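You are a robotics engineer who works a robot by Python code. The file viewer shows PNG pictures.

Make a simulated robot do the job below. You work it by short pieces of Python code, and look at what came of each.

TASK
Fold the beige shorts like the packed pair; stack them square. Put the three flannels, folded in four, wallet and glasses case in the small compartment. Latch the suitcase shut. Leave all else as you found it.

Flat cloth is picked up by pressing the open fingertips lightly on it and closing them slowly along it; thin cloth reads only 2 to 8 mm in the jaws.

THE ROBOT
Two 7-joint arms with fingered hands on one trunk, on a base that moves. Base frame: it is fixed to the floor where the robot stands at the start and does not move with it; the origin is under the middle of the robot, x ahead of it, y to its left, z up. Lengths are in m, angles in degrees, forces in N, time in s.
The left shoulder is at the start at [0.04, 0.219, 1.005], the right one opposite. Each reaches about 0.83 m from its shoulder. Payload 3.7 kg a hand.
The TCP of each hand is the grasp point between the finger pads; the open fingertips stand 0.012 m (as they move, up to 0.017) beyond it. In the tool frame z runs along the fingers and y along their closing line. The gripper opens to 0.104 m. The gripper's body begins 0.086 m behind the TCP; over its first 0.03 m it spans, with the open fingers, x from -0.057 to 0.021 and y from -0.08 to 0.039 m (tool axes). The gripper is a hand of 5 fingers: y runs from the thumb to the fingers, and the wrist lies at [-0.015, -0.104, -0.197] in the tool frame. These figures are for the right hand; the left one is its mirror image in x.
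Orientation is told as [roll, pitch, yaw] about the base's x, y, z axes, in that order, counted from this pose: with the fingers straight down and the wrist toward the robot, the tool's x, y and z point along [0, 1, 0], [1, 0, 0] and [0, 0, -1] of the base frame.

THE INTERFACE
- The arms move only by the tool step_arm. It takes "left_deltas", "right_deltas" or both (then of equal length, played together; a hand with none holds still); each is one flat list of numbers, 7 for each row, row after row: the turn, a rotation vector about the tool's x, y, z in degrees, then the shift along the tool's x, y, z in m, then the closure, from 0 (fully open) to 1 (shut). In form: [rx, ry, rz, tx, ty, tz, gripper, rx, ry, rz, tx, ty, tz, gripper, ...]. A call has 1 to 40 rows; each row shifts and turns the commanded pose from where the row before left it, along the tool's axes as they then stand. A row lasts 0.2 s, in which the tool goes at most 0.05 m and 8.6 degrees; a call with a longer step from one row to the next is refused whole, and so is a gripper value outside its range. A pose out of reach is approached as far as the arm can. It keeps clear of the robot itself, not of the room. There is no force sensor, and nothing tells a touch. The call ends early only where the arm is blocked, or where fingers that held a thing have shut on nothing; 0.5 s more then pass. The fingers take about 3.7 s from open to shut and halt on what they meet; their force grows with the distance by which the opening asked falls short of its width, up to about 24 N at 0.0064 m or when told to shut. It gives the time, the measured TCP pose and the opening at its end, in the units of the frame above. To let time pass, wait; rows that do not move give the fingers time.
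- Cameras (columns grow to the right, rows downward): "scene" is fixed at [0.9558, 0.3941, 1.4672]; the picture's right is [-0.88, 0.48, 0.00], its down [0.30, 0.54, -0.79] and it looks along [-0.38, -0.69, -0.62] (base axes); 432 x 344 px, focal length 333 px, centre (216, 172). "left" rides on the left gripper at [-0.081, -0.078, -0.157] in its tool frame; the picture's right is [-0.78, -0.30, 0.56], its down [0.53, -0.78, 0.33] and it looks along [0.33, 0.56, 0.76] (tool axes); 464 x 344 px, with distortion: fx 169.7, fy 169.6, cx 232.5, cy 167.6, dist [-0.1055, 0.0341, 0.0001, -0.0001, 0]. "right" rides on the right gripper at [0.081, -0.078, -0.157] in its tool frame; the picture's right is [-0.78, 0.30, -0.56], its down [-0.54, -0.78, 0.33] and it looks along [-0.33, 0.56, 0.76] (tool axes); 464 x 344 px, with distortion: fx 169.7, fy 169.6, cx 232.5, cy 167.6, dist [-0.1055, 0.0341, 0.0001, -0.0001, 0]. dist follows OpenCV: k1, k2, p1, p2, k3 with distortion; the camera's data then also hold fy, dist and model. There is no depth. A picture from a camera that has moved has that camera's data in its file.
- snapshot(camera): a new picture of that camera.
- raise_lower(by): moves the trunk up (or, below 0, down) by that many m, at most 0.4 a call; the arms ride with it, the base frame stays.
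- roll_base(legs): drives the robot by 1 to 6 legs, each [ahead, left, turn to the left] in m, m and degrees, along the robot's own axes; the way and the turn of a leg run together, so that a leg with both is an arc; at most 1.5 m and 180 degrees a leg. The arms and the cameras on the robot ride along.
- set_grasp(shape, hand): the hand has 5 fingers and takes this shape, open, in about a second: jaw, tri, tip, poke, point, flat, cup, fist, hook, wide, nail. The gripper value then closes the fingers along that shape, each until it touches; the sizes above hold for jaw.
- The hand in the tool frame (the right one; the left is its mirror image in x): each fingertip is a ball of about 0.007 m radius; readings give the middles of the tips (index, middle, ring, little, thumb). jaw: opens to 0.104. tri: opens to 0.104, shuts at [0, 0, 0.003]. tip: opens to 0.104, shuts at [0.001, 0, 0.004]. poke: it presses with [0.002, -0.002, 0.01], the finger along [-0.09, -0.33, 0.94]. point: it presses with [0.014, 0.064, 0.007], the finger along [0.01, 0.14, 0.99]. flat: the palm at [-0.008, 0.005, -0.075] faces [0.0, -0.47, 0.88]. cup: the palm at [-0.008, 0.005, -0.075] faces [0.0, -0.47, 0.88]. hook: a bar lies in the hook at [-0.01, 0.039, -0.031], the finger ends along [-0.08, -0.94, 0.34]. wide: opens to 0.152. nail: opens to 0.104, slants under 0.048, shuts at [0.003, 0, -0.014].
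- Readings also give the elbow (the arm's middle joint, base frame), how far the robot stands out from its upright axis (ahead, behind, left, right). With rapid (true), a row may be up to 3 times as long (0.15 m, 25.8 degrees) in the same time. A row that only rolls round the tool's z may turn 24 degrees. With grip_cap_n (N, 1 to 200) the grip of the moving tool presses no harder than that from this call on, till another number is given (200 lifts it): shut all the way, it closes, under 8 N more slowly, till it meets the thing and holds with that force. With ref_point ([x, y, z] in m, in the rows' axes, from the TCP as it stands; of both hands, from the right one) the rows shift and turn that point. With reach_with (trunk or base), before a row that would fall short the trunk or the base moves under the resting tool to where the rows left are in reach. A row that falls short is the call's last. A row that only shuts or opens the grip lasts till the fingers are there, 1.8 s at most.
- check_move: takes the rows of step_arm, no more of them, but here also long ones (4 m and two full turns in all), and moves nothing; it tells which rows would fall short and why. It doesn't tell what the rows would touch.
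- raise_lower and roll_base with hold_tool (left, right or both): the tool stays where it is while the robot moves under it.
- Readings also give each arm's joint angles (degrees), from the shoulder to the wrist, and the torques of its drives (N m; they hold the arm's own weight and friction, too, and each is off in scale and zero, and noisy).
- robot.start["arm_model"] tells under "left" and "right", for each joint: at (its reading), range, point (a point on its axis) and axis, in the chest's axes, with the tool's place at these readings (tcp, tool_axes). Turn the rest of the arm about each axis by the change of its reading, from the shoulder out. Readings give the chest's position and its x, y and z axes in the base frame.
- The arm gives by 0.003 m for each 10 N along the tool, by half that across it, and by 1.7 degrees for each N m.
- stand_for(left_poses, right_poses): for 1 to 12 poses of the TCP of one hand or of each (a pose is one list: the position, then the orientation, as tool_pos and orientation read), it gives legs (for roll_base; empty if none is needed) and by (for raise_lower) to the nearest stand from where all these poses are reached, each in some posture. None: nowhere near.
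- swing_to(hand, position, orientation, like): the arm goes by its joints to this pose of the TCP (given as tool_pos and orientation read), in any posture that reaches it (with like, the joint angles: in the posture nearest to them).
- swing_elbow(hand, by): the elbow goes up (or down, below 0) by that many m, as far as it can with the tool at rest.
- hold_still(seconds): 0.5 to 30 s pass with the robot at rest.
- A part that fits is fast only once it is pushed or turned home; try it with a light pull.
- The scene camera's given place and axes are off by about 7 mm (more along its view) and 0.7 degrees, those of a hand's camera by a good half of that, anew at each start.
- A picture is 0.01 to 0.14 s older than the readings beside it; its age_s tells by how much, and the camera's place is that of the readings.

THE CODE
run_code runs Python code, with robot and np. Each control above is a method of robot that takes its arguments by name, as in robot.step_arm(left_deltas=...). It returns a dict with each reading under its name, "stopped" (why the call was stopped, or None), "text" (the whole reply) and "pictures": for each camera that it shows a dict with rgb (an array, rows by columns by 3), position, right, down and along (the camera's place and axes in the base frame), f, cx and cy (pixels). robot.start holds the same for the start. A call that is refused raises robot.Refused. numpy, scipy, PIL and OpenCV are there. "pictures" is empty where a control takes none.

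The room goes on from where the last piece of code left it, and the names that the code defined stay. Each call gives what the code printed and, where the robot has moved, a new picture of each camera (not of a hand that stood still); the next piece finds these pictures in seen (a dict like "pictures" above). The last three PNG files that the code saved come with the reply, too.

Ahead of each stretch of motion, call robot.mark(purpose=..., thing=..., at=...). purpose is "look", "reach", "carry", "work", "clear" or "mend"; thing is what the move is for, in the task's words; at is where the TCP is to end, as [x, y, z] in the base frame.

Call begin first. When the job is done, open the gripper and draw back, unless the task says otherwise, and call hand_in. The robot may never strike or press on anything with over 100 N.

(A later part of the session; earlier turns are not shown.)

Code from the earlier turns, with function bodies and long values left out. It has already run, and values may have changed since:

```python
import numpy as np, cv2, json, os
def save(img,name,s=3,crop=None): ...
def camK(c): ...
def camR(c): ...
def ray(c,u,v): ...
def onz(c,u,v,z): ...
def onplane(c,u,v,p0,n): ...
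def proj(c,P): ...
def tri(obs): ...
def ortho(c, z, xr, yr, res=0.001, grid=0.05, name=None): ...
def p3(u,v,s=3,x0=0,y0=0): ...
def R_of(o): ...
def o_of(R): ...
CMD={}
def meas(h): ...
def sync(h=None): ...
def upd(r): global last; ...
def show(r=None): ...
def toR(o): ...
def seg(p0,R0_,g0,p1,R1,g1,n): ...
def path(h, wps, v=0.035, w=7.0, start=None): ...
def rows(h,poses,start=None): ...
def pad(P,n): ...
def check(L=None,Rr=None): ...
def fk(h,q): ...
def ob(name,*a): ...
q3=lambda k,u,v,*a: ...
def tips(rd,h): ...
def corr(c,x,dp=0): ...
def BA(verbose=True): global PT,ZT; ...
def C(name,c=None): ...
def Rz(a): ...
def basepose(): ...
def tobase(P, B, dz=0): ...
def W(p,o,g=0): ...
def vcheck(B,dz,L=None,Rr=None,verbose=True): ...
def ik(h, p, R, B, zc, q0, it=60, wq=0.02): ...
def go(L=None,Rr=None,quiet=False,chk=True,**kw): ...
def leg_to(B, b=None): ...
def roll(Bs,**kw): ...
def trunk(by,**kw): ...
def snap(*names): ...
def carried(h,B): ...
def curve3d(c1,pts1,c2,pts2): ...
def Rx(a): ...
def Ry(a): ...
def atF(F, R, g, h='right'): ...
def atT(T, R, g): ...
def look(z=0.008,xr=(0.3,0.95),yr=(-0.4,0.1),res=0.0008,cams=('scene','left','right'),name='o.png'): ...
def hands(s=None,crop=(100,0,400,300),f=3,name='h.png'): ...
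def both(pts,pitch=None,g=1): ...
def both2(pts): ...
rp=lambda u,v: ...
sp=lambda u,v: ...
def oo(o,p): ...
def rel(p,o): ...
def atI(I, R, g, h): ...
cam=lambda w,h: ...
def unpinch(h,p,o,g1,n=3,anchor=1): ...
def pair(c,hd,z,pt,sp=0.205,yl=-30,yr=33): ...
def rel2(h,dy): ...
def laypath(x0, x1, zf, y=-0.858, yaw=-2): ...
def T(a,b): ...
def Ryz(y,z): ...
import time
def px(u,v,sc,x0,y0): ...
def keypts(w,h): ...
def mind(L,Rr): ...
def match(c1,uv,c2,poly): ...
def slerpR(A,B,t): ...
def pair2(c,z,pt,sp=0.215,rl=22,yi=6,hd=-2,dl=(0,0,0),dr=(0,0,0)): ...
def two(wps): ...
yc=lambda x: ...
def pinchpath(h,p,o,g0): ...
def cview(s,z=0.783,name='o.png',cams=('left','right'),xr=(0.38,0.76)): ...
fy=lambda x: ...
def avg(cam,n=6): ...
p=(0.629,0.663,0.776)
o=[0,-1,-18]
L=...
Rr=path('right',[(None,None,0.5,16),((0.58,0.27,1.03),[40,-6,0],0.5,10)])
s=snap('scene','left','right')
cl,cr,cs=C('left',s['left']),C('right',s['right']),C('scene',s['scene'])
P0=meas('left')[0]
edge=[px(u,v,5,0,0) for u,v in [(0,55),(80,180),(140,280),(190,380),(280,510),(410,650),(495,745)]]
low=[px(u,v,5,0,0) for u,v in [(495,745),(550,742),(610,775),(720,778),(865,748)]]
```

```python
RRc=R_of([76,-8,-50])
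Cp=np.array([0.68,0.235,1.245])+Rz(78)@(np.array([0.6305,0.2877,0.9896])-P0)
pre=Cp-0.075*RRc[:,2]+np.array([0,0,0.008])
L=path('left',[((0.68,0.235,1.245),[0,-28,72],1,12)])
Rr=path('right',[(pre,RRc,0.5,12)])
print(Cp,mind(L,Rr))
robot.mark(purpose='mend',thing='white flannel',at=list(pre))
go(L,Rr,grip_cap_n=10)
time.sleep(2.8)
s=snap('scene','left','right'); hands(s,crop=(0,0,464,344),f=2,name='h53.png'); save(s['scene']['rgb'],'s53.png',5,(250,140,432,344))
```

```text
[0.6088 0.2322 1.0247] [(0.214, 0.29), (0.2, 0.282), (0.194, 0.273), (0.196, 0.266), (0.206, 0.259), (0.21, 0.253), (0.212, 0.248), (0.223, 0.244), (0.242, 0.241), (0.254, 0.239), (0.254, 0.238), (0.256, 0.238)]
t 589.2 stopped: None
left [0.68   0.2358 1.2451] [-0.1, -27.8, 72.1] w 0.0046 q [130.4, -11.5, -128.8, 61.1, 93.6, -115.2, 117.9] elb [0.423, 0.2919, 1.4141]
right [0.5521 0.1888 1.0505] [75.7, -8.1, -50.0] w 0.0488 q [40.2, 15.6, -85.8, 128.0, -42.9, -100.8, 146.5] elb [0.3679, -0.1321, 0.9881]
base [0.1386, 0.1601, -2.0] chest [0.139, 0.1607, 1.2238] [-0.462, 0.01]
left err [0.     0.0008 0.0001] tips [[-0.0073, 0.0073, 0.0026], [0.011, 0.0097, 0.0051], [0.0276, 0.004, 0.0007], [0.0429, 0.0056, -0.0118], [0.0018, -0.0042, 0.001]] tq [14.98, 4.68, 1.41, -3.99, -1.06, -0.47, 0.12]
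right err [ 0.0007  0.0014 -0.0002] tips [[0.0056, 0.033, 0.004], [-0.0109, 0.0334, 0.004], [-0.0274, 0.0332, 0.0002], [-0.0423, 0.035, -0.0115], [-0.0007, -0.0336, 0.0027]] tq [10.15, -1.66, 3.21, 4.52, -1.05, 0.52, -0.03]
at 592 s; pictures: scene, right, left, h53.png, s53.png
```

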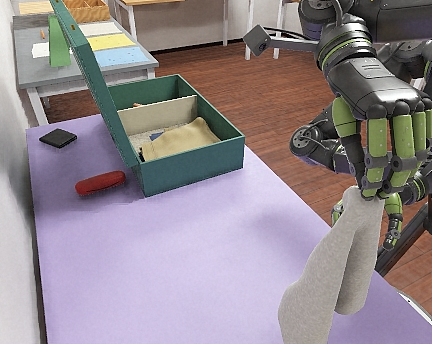

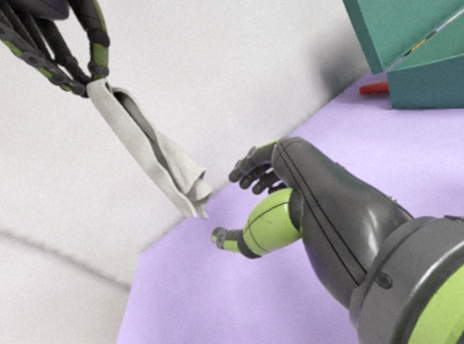

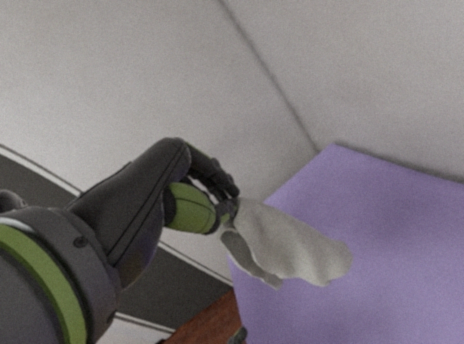

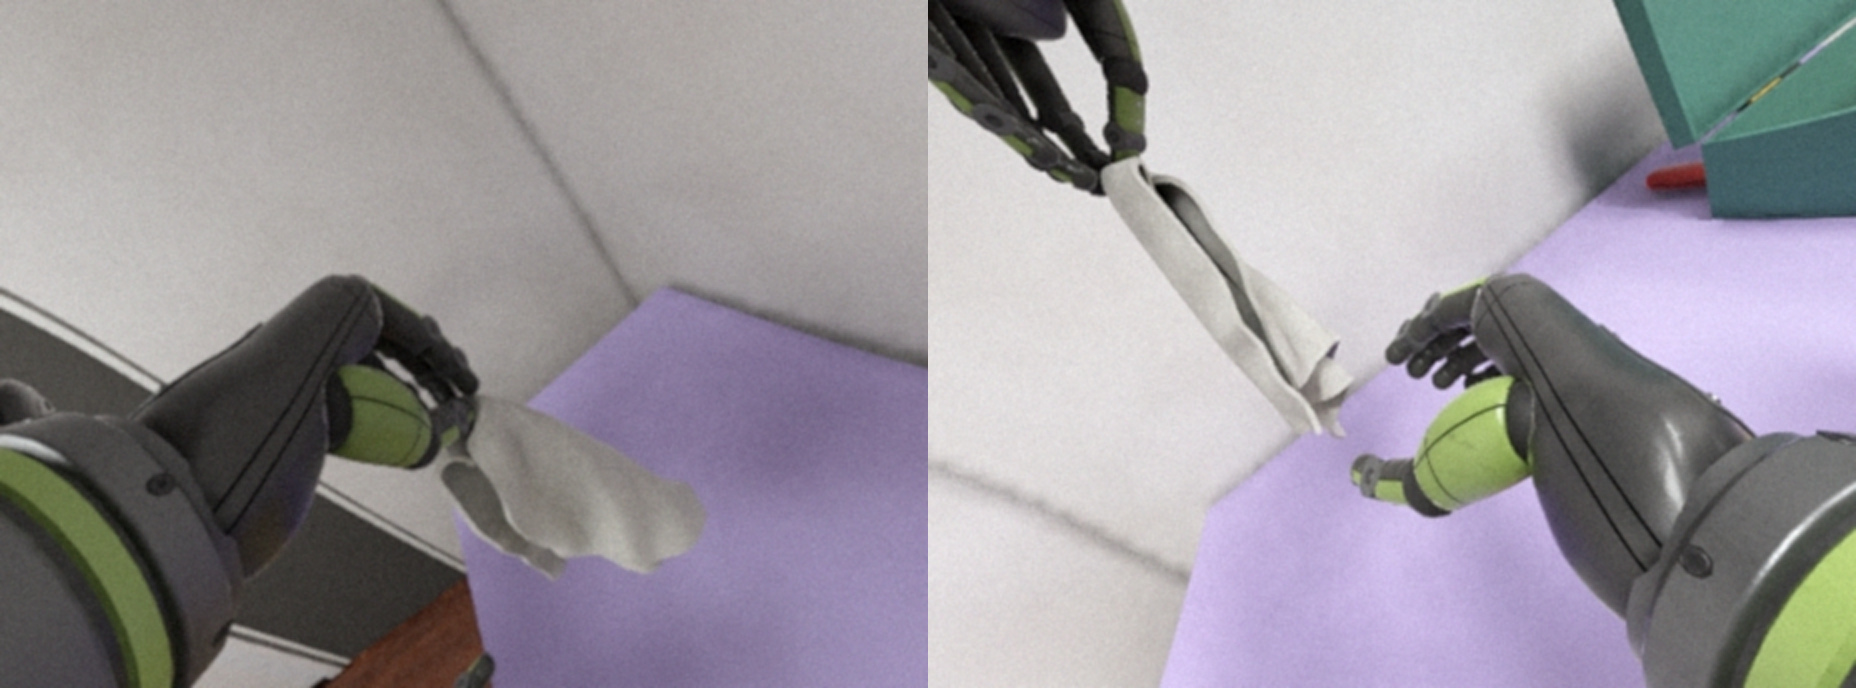

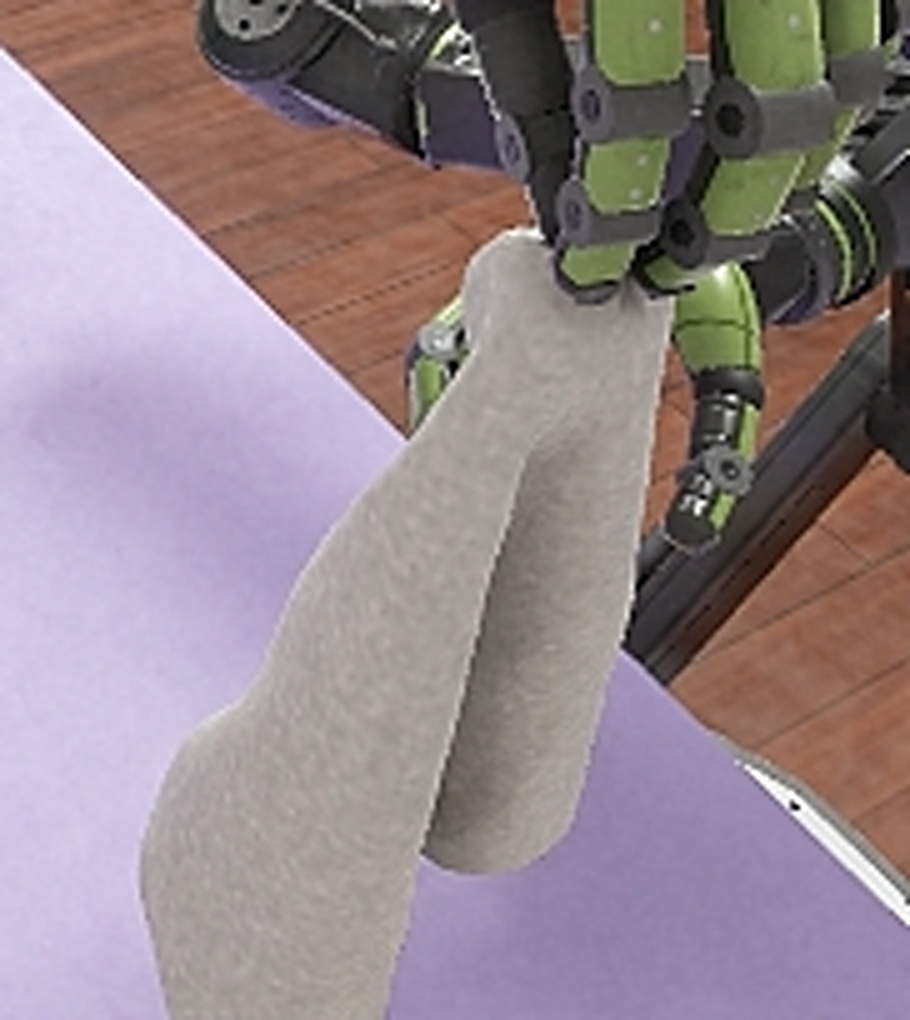

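```python
time.sleep(2)
s={'left':avg('left',3),'right':avg('right',3)}
save(s['right']['rgb'],'r54.png',10,(135,130,235,230)); save(s['left']['rgb'],'l54.png',8,(210,200,360,310))
```

```text
at 592 s; pictures: r54.png, l54.png
```

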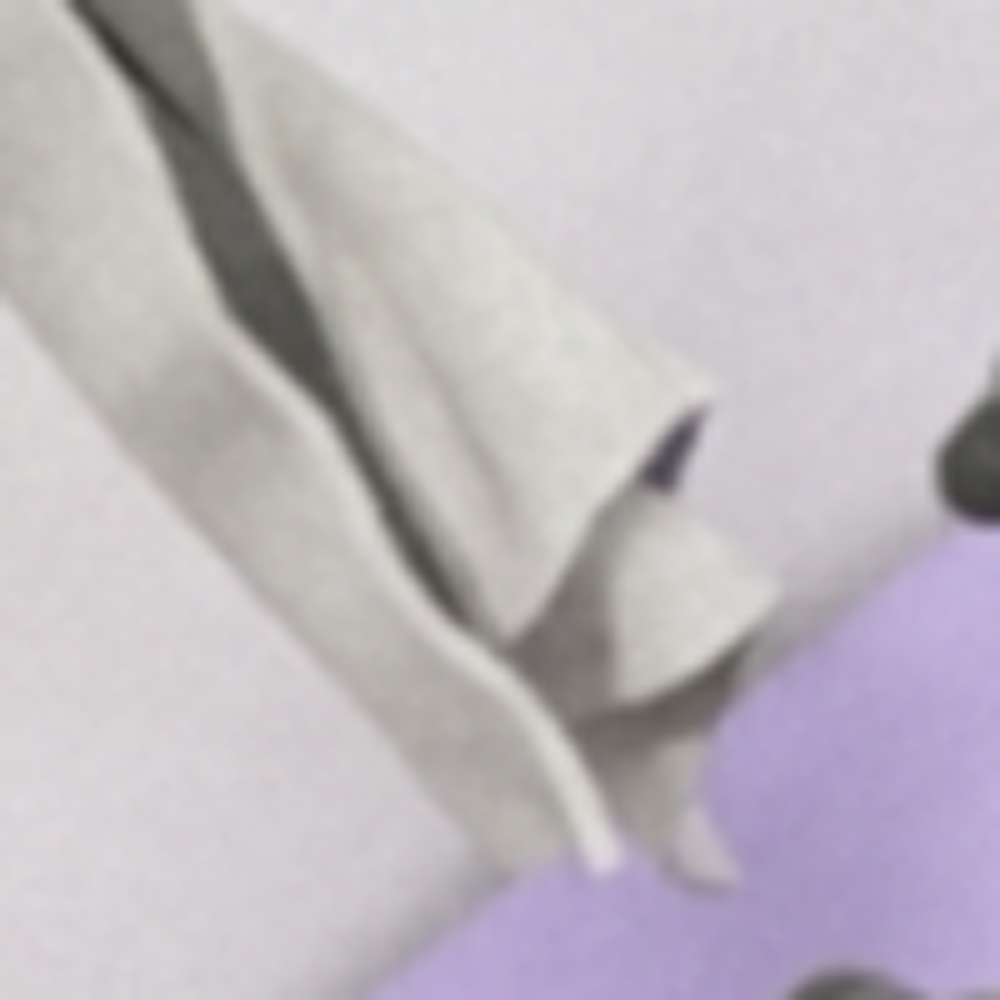

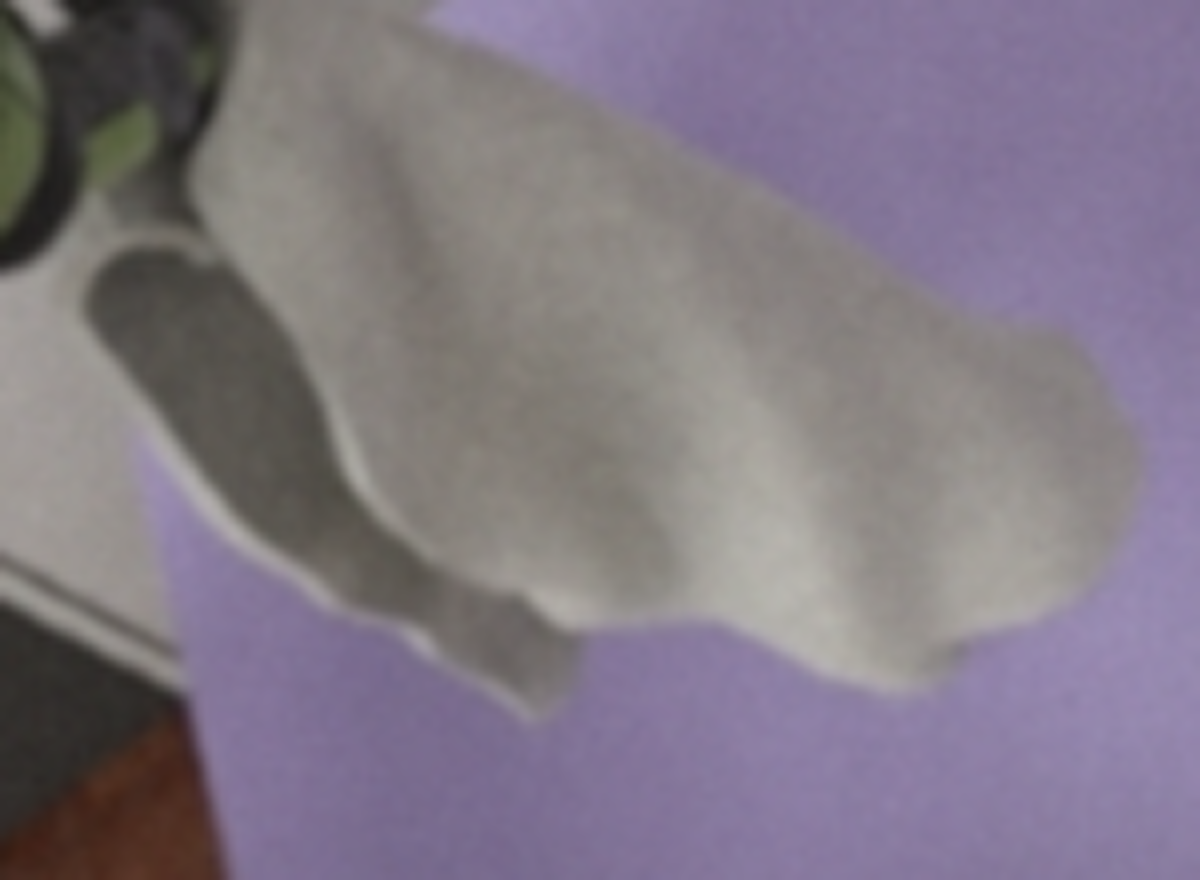

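```python
cl,cr=C('left',s['left']),C('right',s['right']); p,R=meas('right')
pl_=lambda u,v:px(u,v,8,210,200); pr_=lambda u,v:px(u,v,10,135,130)
for nm,a,b in [('C2',(535,720),(605,870)),('E',(560,628),(510,640)),('E2',(528,595),(510,640))]:
    X,e=tri([(cl,*pl_(*a)),(cr,*pr_(*b))]); print(nm,X,e,R.T@(X-p))
edgeL=[pl_(u,v) for u,v in [(90,310),(160,430),(230,530),(330,605),(410,635),(535,720)]]
for uv in [(540,730),(440,630),(330,420)]:
    X,e=match(cr,pr_(*uv),cl,edgeL); print('edge',X,e,R.T@(X-p))
lowL=[pl_(u,v) for u,v in [(535,720),(575,690),(585,640),(570,600)]]
for uv in [(560,855),(500,875)]:
    X,e=match(cr,pr_(*uv),cl,lowL); print('low',X,e,R.T@(X-p))
```

```text
C2 [0.6078 0.2441 1.0322] [0.0035, 0.0035] [ 0.0027 -0.0091  0.08  ]
E [0.6317 0.2383 1.06  ] [0.001, 0.001] [0.0302 0.0144 0.088 ]
E2 [0.6305 0.2417 1.0626] [0.0033, 0.0033] [0.0335 0.0115 0.0885]
edge [0.6101 0.2393 1.056 ] 0.0001 [ 0.0244 -0.0007  0.0731]
edge [0.611  0.2391 1.0762] 0.0002 [0.0439 0.0029 0.0688]
edge [0.6165 0.2306 1.1059] 0.0 [0.0707 0.0171 0.0606]
low [0.6282 0.2573 1.0294] 0.0 [ 0.0055 -0.0065  0.1042]
low [0.6279 0.2619 1.0314] 0.0043 [ 0.0087 -0.0098  0.1062]
at 592 s; pictures: none, as the robot has not moved
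```

```python
T=lambda *v:p+R@np.array(v)
Rr=path('right',[(T(0.002,-0.019,0.05),RRc,0.72,3),(T(0.006,-0.018,0.092),RRc,0.72,3),(T(0.019,-0.015,0.098),RRc,0.72,2),(T(0.020,-0.009,0.098),RRc,0.88,2),(T(0.020,-0.004,0.098),RRc,1.0,2),(None,None,1,1)])
robot.mark(purpose='mend',thing='white flannel',at=list(Rr[-1][0]))
go(None,Rr)
s={'left':avg('left',3),'right':avg('right',3)}
save(s['right']['rgb'],'r55.png',7,(135,120,285,260)); save(s['left']['rgb'],'l55.png',7,(210,200,370,344))
print(np.linalg.norm(meas('left')[0]-meas('right')[0]))
```

```text
t 595.9 stopped: None
left [0.68   0.2365 1.2451] [-0.1, -27.7, 72.0] w 0.0046 q [130.4, -11.3, -128.7, 61.3, 93.6, -115.2, 118.1] elb [0.423, 0.2929, 1.4151]
right [0.6267 0.2566 1.0453] [75.7, -8.0, -49.9] w 0.0 q [42.1, 4.0, -78.2, 107.2, -38.8, -89.4, 147.2] elb [0.3839, -0.0691, 0.9911]
base [0.1386, 0.1601, -2.0] chest [0.1394, 0.1612, 1.2239] [-0.462, 0.01]
right err [0.0002 0.0011 0.0001] tips [[0.0049, 0.0043, 0.0055], [-0.0121, 0.002, 0.0041], [-0.0274, -0.0002, -0.0006], [-0.0416, 0.0009, -0.0118], [0.0002, -0.0091, 0.0039]] tq [10.58, -3.79, 3.65, 4.79, -1.18, 0.3, -0.09]
0.20776173853720054
at 597 s; pictures: scene, right, r55.png, l55.png
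```

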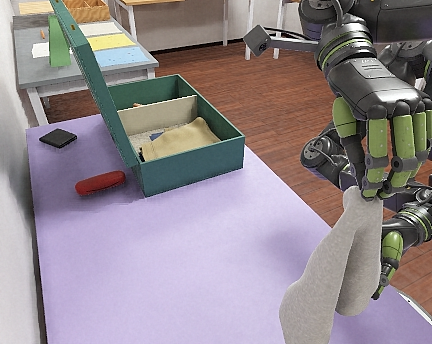

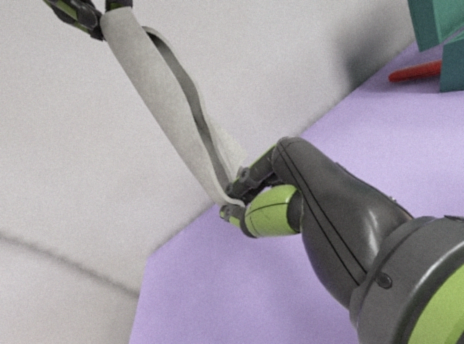

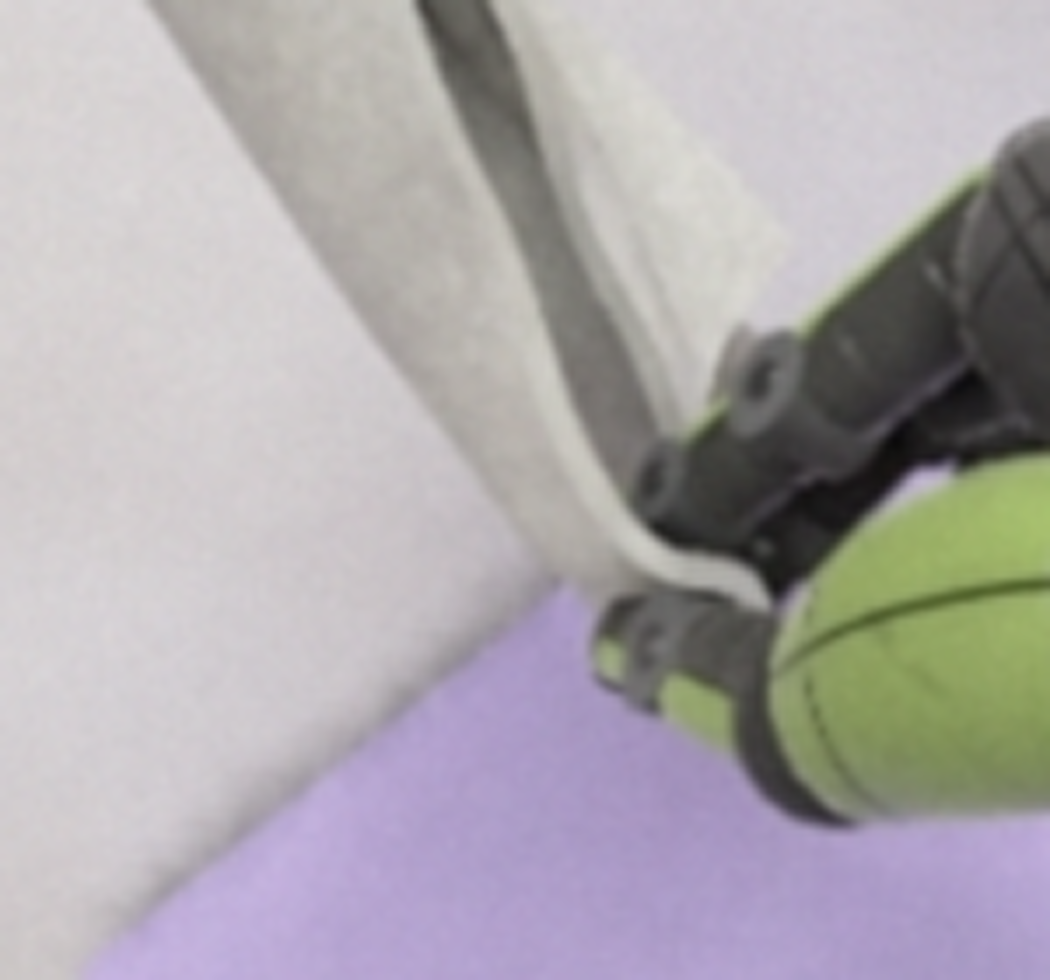

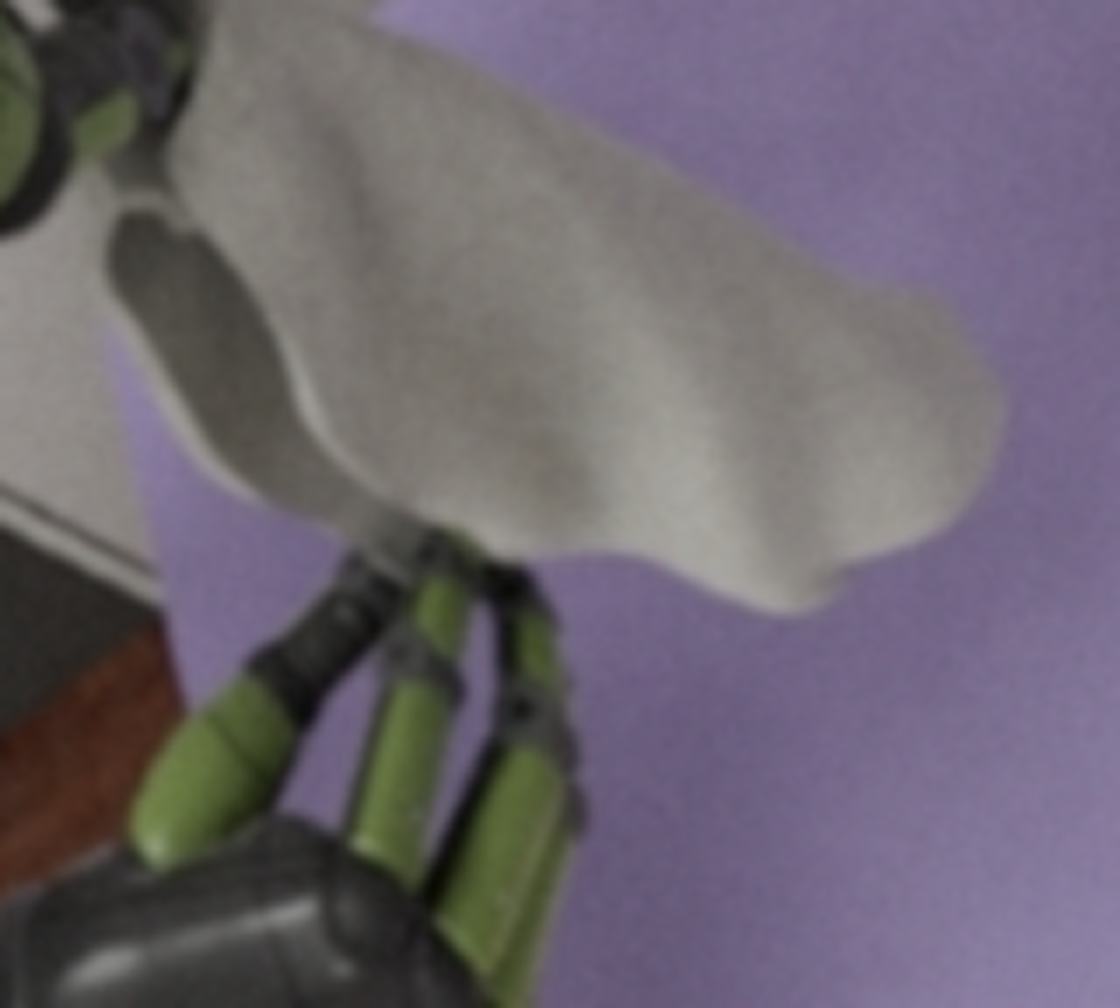

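```python
Rup=R_of([0,-30,0]); Rl0=CMD['left'][1]
L=path('left',[((0.67,0.29,1.205),[0,-22,28],1,7),((0.645,0.30,1.14),[-28,-14,8],1,6),((0.63,0.255,1.09),[-55,-10,10],1,5)])
Rr=path('right',[((0.625,0.175,1.07),slerpR(RRc,Rup,0.35),1,7),((0.63,0.125,1.15),slerpR(RRc,Rup,0.7),1,6),((0.64,0.15,1.235),Rup,1,5)])
print(mind(L,Rr)); check(L,Rr)
```

```text
[(0.212, 0.198), (0.203, 0.189), (0.197, 0.183), (0.192, 0.179), (0.19, 0.178), (0.177, 0.179), (0.17, 0.183), (0.156, 0.172), (0.137, 0.164), (0.119, 0.161), (0.108, 0.162), (0.108, 0.167), (0.119, 0.176), (0.11, 0.165), (0.106, 0.16), (0.109, 0.161), (0.119, 0.168), (0.135, 0.179)]
every row is in reach
left fingertips at the last pose, as now bent (base frame): [[0.638, 0.251, 1.096], [0.641, 0.26, 1.08], [0.635, 0.272, 1.069], [0.634, 0.291, 1.063], [0.626, 0.255, 1.088]]
right fingertips at the last pose, as now bent (base frame): [[0.646, 0.158, 1.233], [0.644, 0.139, 1.233], [0.64, 0.123, 1.235], [0.635, 0.109, 1.246], [0.634, 0.151, 1.227]]
at 597 s; pictures: scene
```

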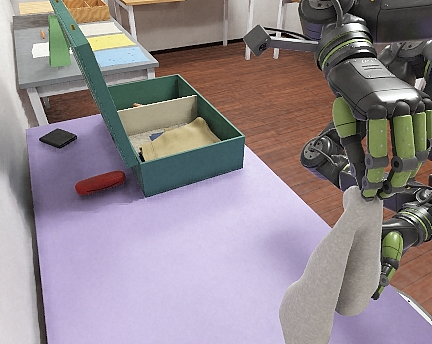

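```python
robot.mark(purpose='mend',thing='white flannel',at=[0.64,0.15,1.235])
go(L,Rr,quiet=True)
s0=snap('scene','left','right')
RLb=R_of([-72,-8,20])
L2=path('left',[(None,None,0.45,1),((0.60,0.32,1.075),RLb,0.45,4)])
go(L2[:1],quiet=True); go(L2[1:])
time.sleep(2.8)
s=snap('scene','left','right'); hands(s,crop=(0,0,464,344),f=2,name='h56.png'); save(s['scene']['rgb'],'s56.png',4,(230,120,432,344)); hands(s0,crop=(0,0,464,344),f=2,name='h56a.png')
```

```text
t 605.4 stopped: None
left [0.5994 0.3211 1.0754] [-72.1, -7.9, 20.1] w 0.0568 q [46.7, 80.0, -70.9, 132.5, -26.3, -25.0, 172.3] elb [0.252, 0.686, 1.179]
right [0.6398 0.1513 1.2359] [-0.1, -30.0, 0.3] w 0.0 q [89.6, 14.3, -63.2, 114.5, 29.0, -108.2, 70.6] elb [0.4779, -0.1309, 1.232]
base [0.1386, 0.1601, -2.0] chest [0.1381, 0.1637, 1.2238] [-0.462, 0.01]
left err [-0.0006  0.0011  0.0004] tips [[-0.0055, 0.0347, 0.0048], [0.0106, 0.0362, 0.0041], [0.0264, 0.0364, 0.0], [0.042, 0.0375, -0.012], [0.0005, -0.0374, 0.0033]] tq [7.72, 5.57, 5.46, 2.15, -0.46, -0.1, -0.04]
at 609 s; pictures: scene, right, left, h56.png, s56.png, h56a.png
```

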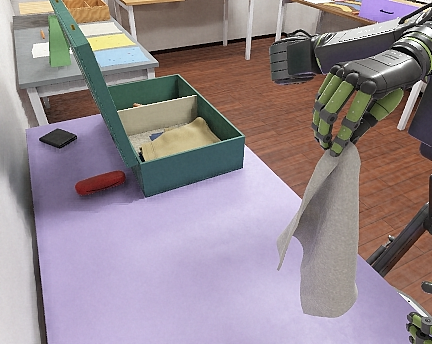

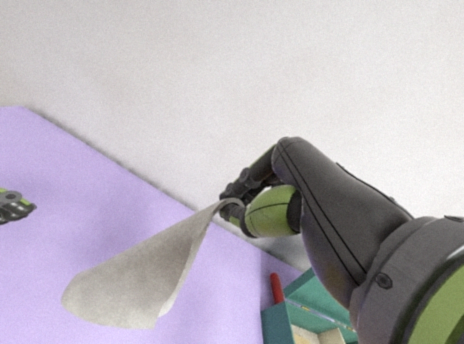

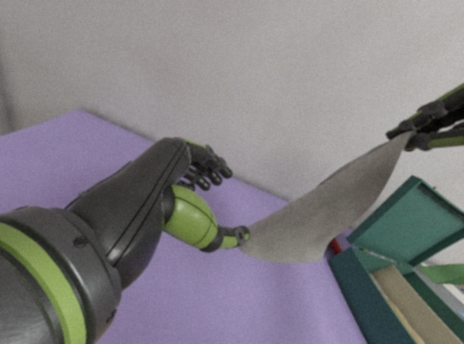

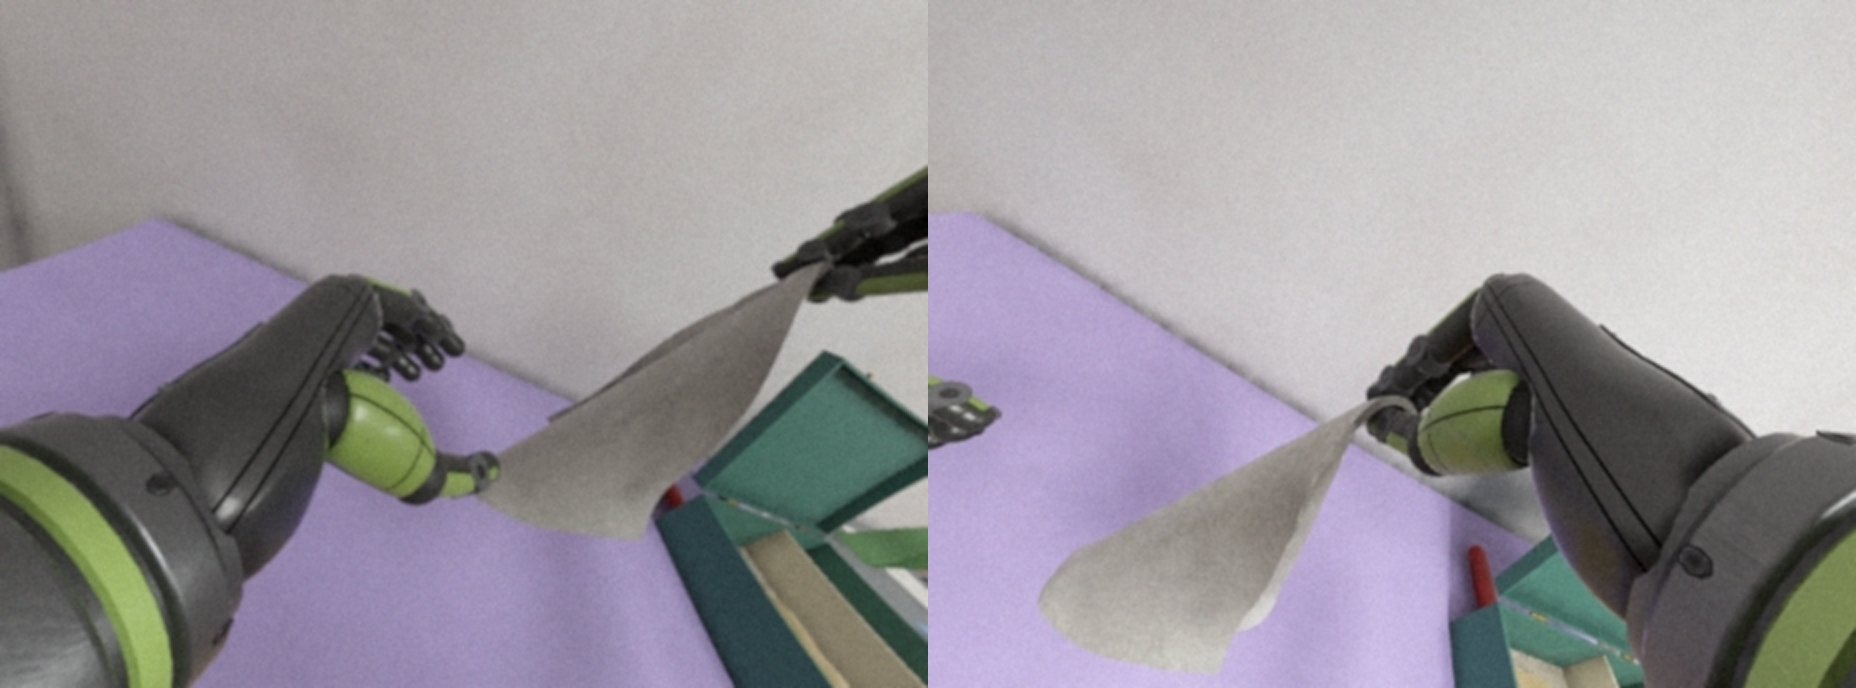

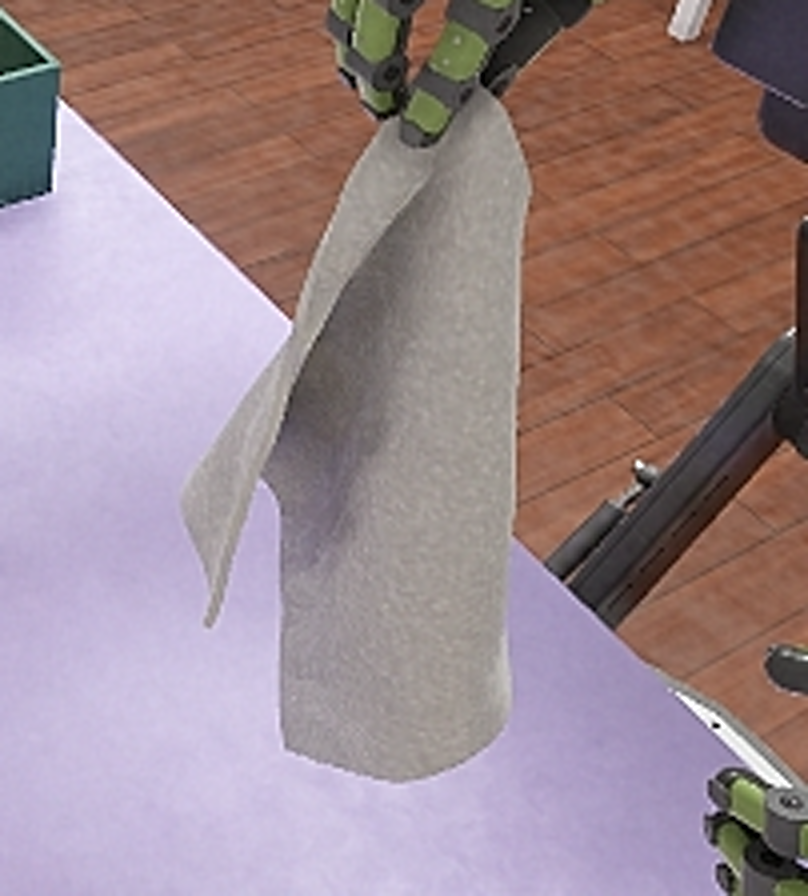

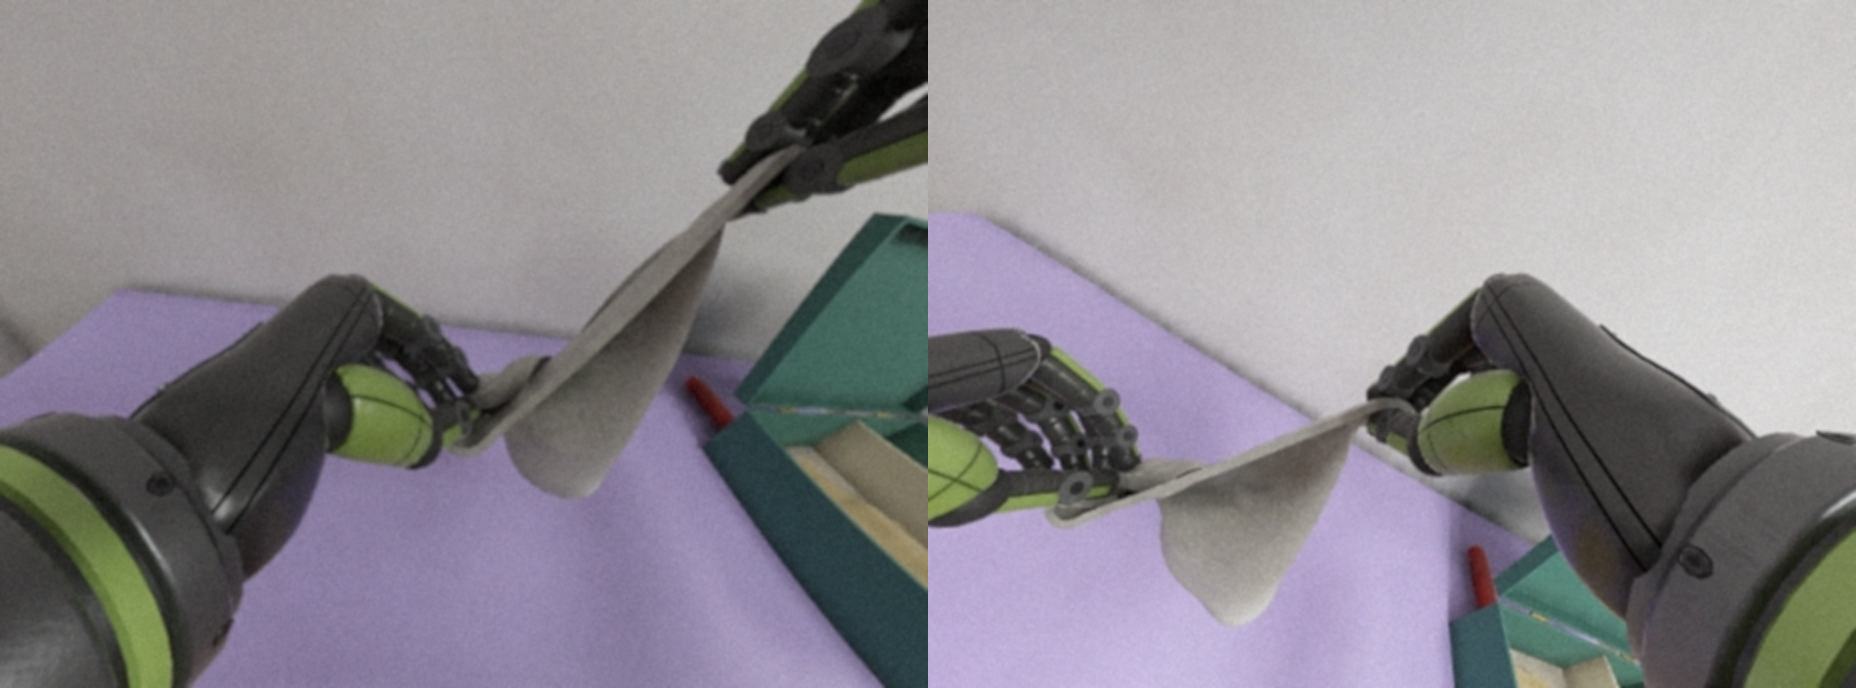

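```python
s={'left':avg('left',3),'right':avg('right',3)}
cl,cr=C('left',s['left']),C('right',s['right'])
save(s['right']['rgb'],'r57.png',6,(50,180,250,344)); save(s['left']['rgb'],'l57.png',6,(225,120,425,280))
print(tri([(cl,642/2,538/2),(cr,(1220-928)/2,672/2)]))
low=[((u-928)/2,v/2) for u,v in [(1220,672),(1150,667),(1090,650),(1050,625),(1040,600)]]
for uv in [(610,537),(570,533),(530,522),(495,508)]: print(match(cl,(uv[0]/2,uv[1]/2),cr,low))
edge=[((u-928)/2,v/2) for u,v in [(1220,672),(1237,630),(1270,575),(1300,525),(1340,455),(1360,420)]]
for uv in [(655,510),(700,460),(750,405),(790,330)]: print(match(cl,(uv[0]/2,uv[1]/2),cr,edge))
for pos,o in [((0.68,0.12,1.235),[0,-30,-80]),((0.68,0.12,1.235),[0,-30,-95]),((0.66,0.08,1.2),[0,-30,-100]),((0.66,0.08,1.2),[20,-30,-105]),((0.66,0.05,1.15),[20,-15,-110])]:
    Rr=path('right',[(pos,o,1)]); print(pos,o,robot.check_move(right_deltas=rows('right',Rr))['text'].split('right fingertips')[0][:200])
```

```text
(array([0.5655, 0.1297, 1.0283]), [0.0034, 0.0034])
(array([0.5746, 0.1287, 0.9996]), 0.0)
(array([0.5719, 0.1793, 1.001 ]), 0.0001)
(array([0.5772, 0.2161, 0.9978]), 0.0)
(array([0.5883, 0.2402, 0.989 ]), 0.0)
(array([0.5716, 0.1378, 1.0535]), 0.0)
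(array([0.5784, 0.1514, 1.1079]), 0.0001)
(array([0.585 , 0.1608, 1.1566]), 0.0001)
(array([0.6041, 0.1663, 1.203 ]), 0.0002)
(0.68, 0.12, 1.235) [0, -30, -80] right hand would fall short: row 11, 12 (row 11: the arm would meet the robot's body; short by 0.004 m and 7.0 degrees; no clear posture reaches the last pose from here; it does with the base 0.071 m 
(0.68, 0.12, 1.235) [0, -30, -95] right hand would fall short: row 10, 11, 12, 13, 14 (row 10: the arm would meet the robot's body; short by 0.002 m and 3.0 degrees; no clear posture reaches the last pose from here; it does with the b
(0.66, 0.08, 1.2) [0, -30, -100] right hand would fall short: row 12, 13, 14, 15 (row 12: the arm would meet the robot's body; short by 0.005 m and 7.0 degrees; no clear posture reaches the last pose from here; it does with the base 
(0.66, 0.08, 1.2) [20, -30, -105] right hand would fall short: row 12, 13, 14 (row 12: the arm would meet the robot's body; short by 0.003 m and 4.0 degrees; no clear posture reaches the last pose from here; it does with the base 0.07
(0.66, 0.05, 1.15) [20, -15, -110] every row is in reach
at 615 s; pictures: scene, r57.png, l57.png
```

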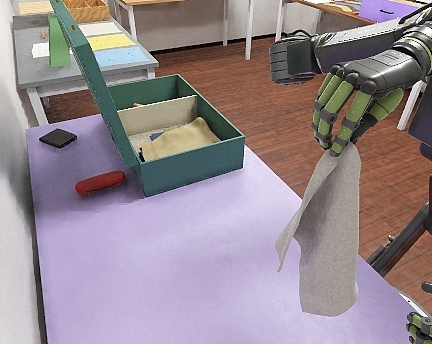

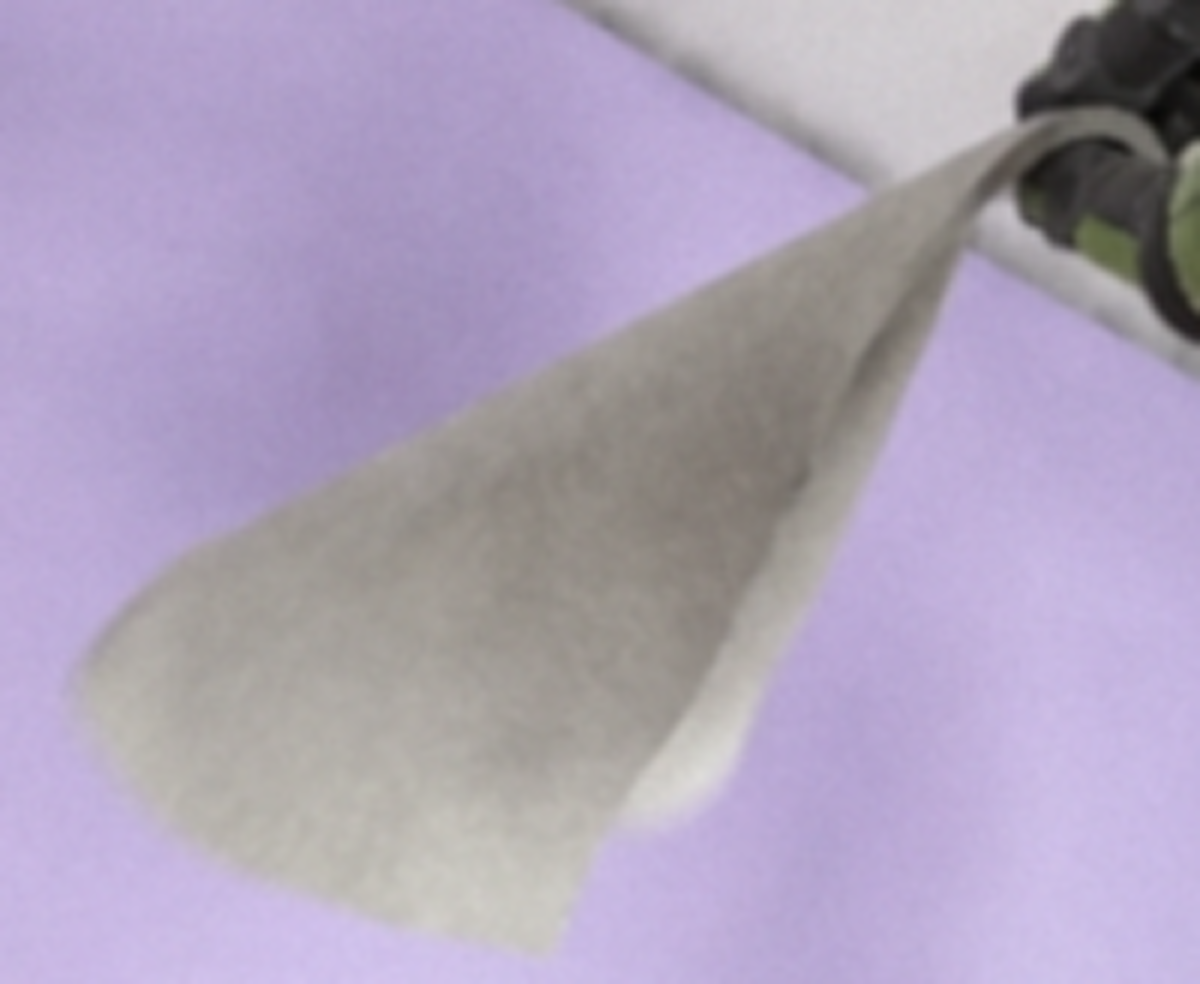

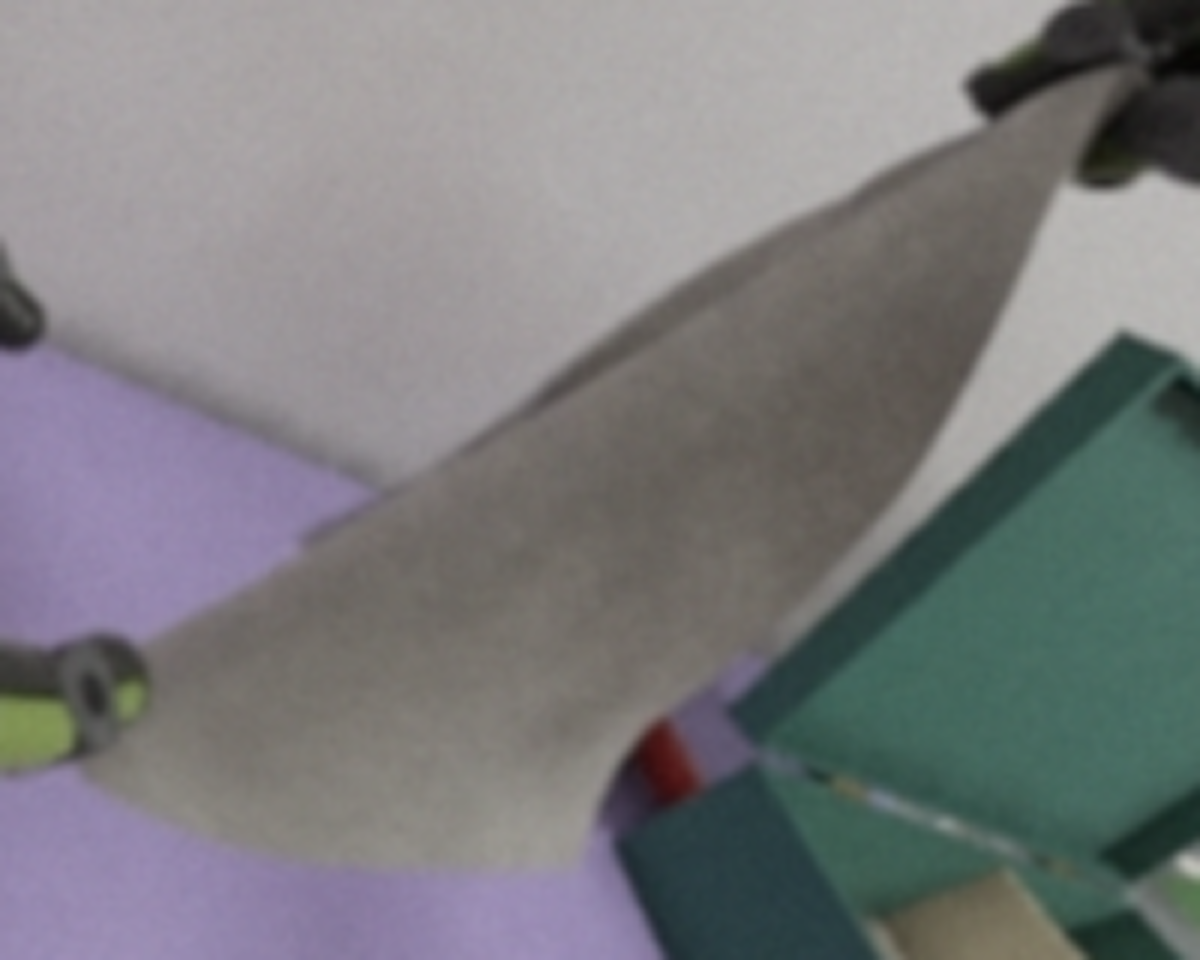

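```python
Arel=np.array([0.5655,0.1297,1.0283])-meas('right')[0]
for pos,o in [((0.68,0.08,1.17),[0,-20,-100]),((0.68,0.05,1.15),[0,-20,-100]),((0.70,0.08,1.17),[10,-20,-100]),((0.70,0.06,1.15),[10,-22,-105]),((0.68,0.08,1.15),[15,-15,-105]),((0.70,0.09,1.15),[20,-15,-110])]:
    Rr=path('right',[(pos,o,1)]); t=robot.check_move(right_deltas=rows('right',Rr))['text'].split('right fingertips')[0][:120]
    Ap=np.array(pos)+Rz(o[2])@Arel
    print(pos,o,Ap,t)
    if 'every row' in t:
        for yw in (48,58):
            RL=R_of([-75,-8,yw]); pre=Ap-0.075*RL[:,2]
            L=path('left',[(pre,RL,0.45,len(Rr)),(Ap+0.03*RL[:,2],RL,0.6,4)])
            print('   ',yw,robot.check_move(left_deltas=rows('left',L),right_deltas=rows('right',pad(Rr,len(L))))['text'].split('left fingertips')[0][:150],min(m[0] for m in mind(L,Rr)))
```

```text
(0.68, 0.08, 1.17) [0, -20, -100] [0.6716 0.1569 0.9624] right hand would fall short: row 14, 15 (row 14: the arm would meet the robot's body; short by 0.007 m and 7.0 degrees; 
(0.68, 0.05, 1.15) [0, -20, -100] [0.6716 0.1269 0.9424] right hand would fall short: row 15 (row 15: joint 3, 6 at its end (1 is at the shoulder); short by 0.006 m and 5.0 degr
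(0.7, 0.08, 1.17) [10, -20, -100] [0.6916 0.1569 0.9624] right hand would fall short: row 14 (row 14: the arm would meet the robot's body; short by 0.008 m and 7.0 degrees; no c
(0.7, 0.06, 1.15) [10, -22, -105] [0.6984 0.1374 0.9424] right hand would fall short: row 15 (row 15: the arm would meet the robot's body; short by 0.009 m and 7.0 degrees; no c
(0.68, 0.08, 1.15) [15, -15, -105] [0.6784 0.1574 0.9424] every row is in reach

    48 every row is in reach
 0.199
    58 every row is in reach
 0.19
(0.7, 0.09, 1.15) [20, -15, -110] [0.7051 0.1672 0.9424] right hand would fall short: row 15 (row 15: the arm would meet the robot's body; short by 0.007 m and 6.0 degrees; no c
at 615 s; pictures: scene
```

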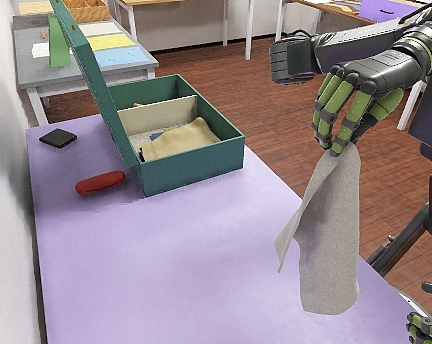

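```python
pos=(0.68,0.08,1.15); o=[15,-15,-105]
Rr=path('right',[(pos,o,1)])
Ap=np.array(pos)+Rz(-105)@Arel
RLc=R_of([-75,-8,54]); pre=Ap-0.085*RLc[:,2]+np.array([0,0,0.005])
L=path('left',[((0.585,0.29,1.02),slerpR(CMD['left'][1],RLc,0.5),0.45,8),(pre,RLc,0.45,len(Rr)-8)])
robot.mark(purpose='mend',thing='white flannel',at=list(pre))
go(L,Rr)
time.sleep(2.8)
s=snap('scene','left','right'); hands(s,crop=(0,0,464,344),f=2,name='h58.png'); save(s['scene']['rgb'],'s58.png',4,(200,120,432,344))
```

```text
t 619.3 stopped: None
left [0.6108 0.2041 0.9697] [-75.0, -7.9, 53.9] w 0.0568 q [29.2, 30.4, -75.9, 119.4, -46.9, -84.8, 158.0] elb [0.3311, 0.5179, 0.98]
right [0.6804 0.0805 1.1512] [15.0, -15.2, -105.0] w 0.0 q [118.5, -18.1, -134.3, 47.3, 108.0, -115.3, 148.4] elb [0.4401, 0.0439, 1.3538]
base [0.1386, 0.1601, -2.0] chest [0.1392, 0.1626, 1.2242] [-0.462, 0.01]
left err [0.0007 0.001  0.0005] tips [[-0.0055, 0.0347, 0.0048], [0.0106, 0.0362, 0.0041], [0.0264, 0.0364, 0.0], [0.042, 0.0375, -0.012], [0.0005, -0.0374, 0.0033]] tq [8.06, 0.23, 3.23, 4.94, -1.32, 0.23, 0.06]
right err [0.0004 0.0005 0.0012] tips [[0.0072, 0.0028, 0.0037], [-0.0123, 0.0031, 0.0035], [-0.0274, -0.0002, -0.0006], [-0.0416, 0.0009, -0.0118], [-0.0007, -0.008, 0.0027]] tq [17.22, 3.97, 1.24, -3.85, -0.77, -0.54, 0.01]
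at 623 s; pictures: scene, right, left, h58.png, s58.png
```

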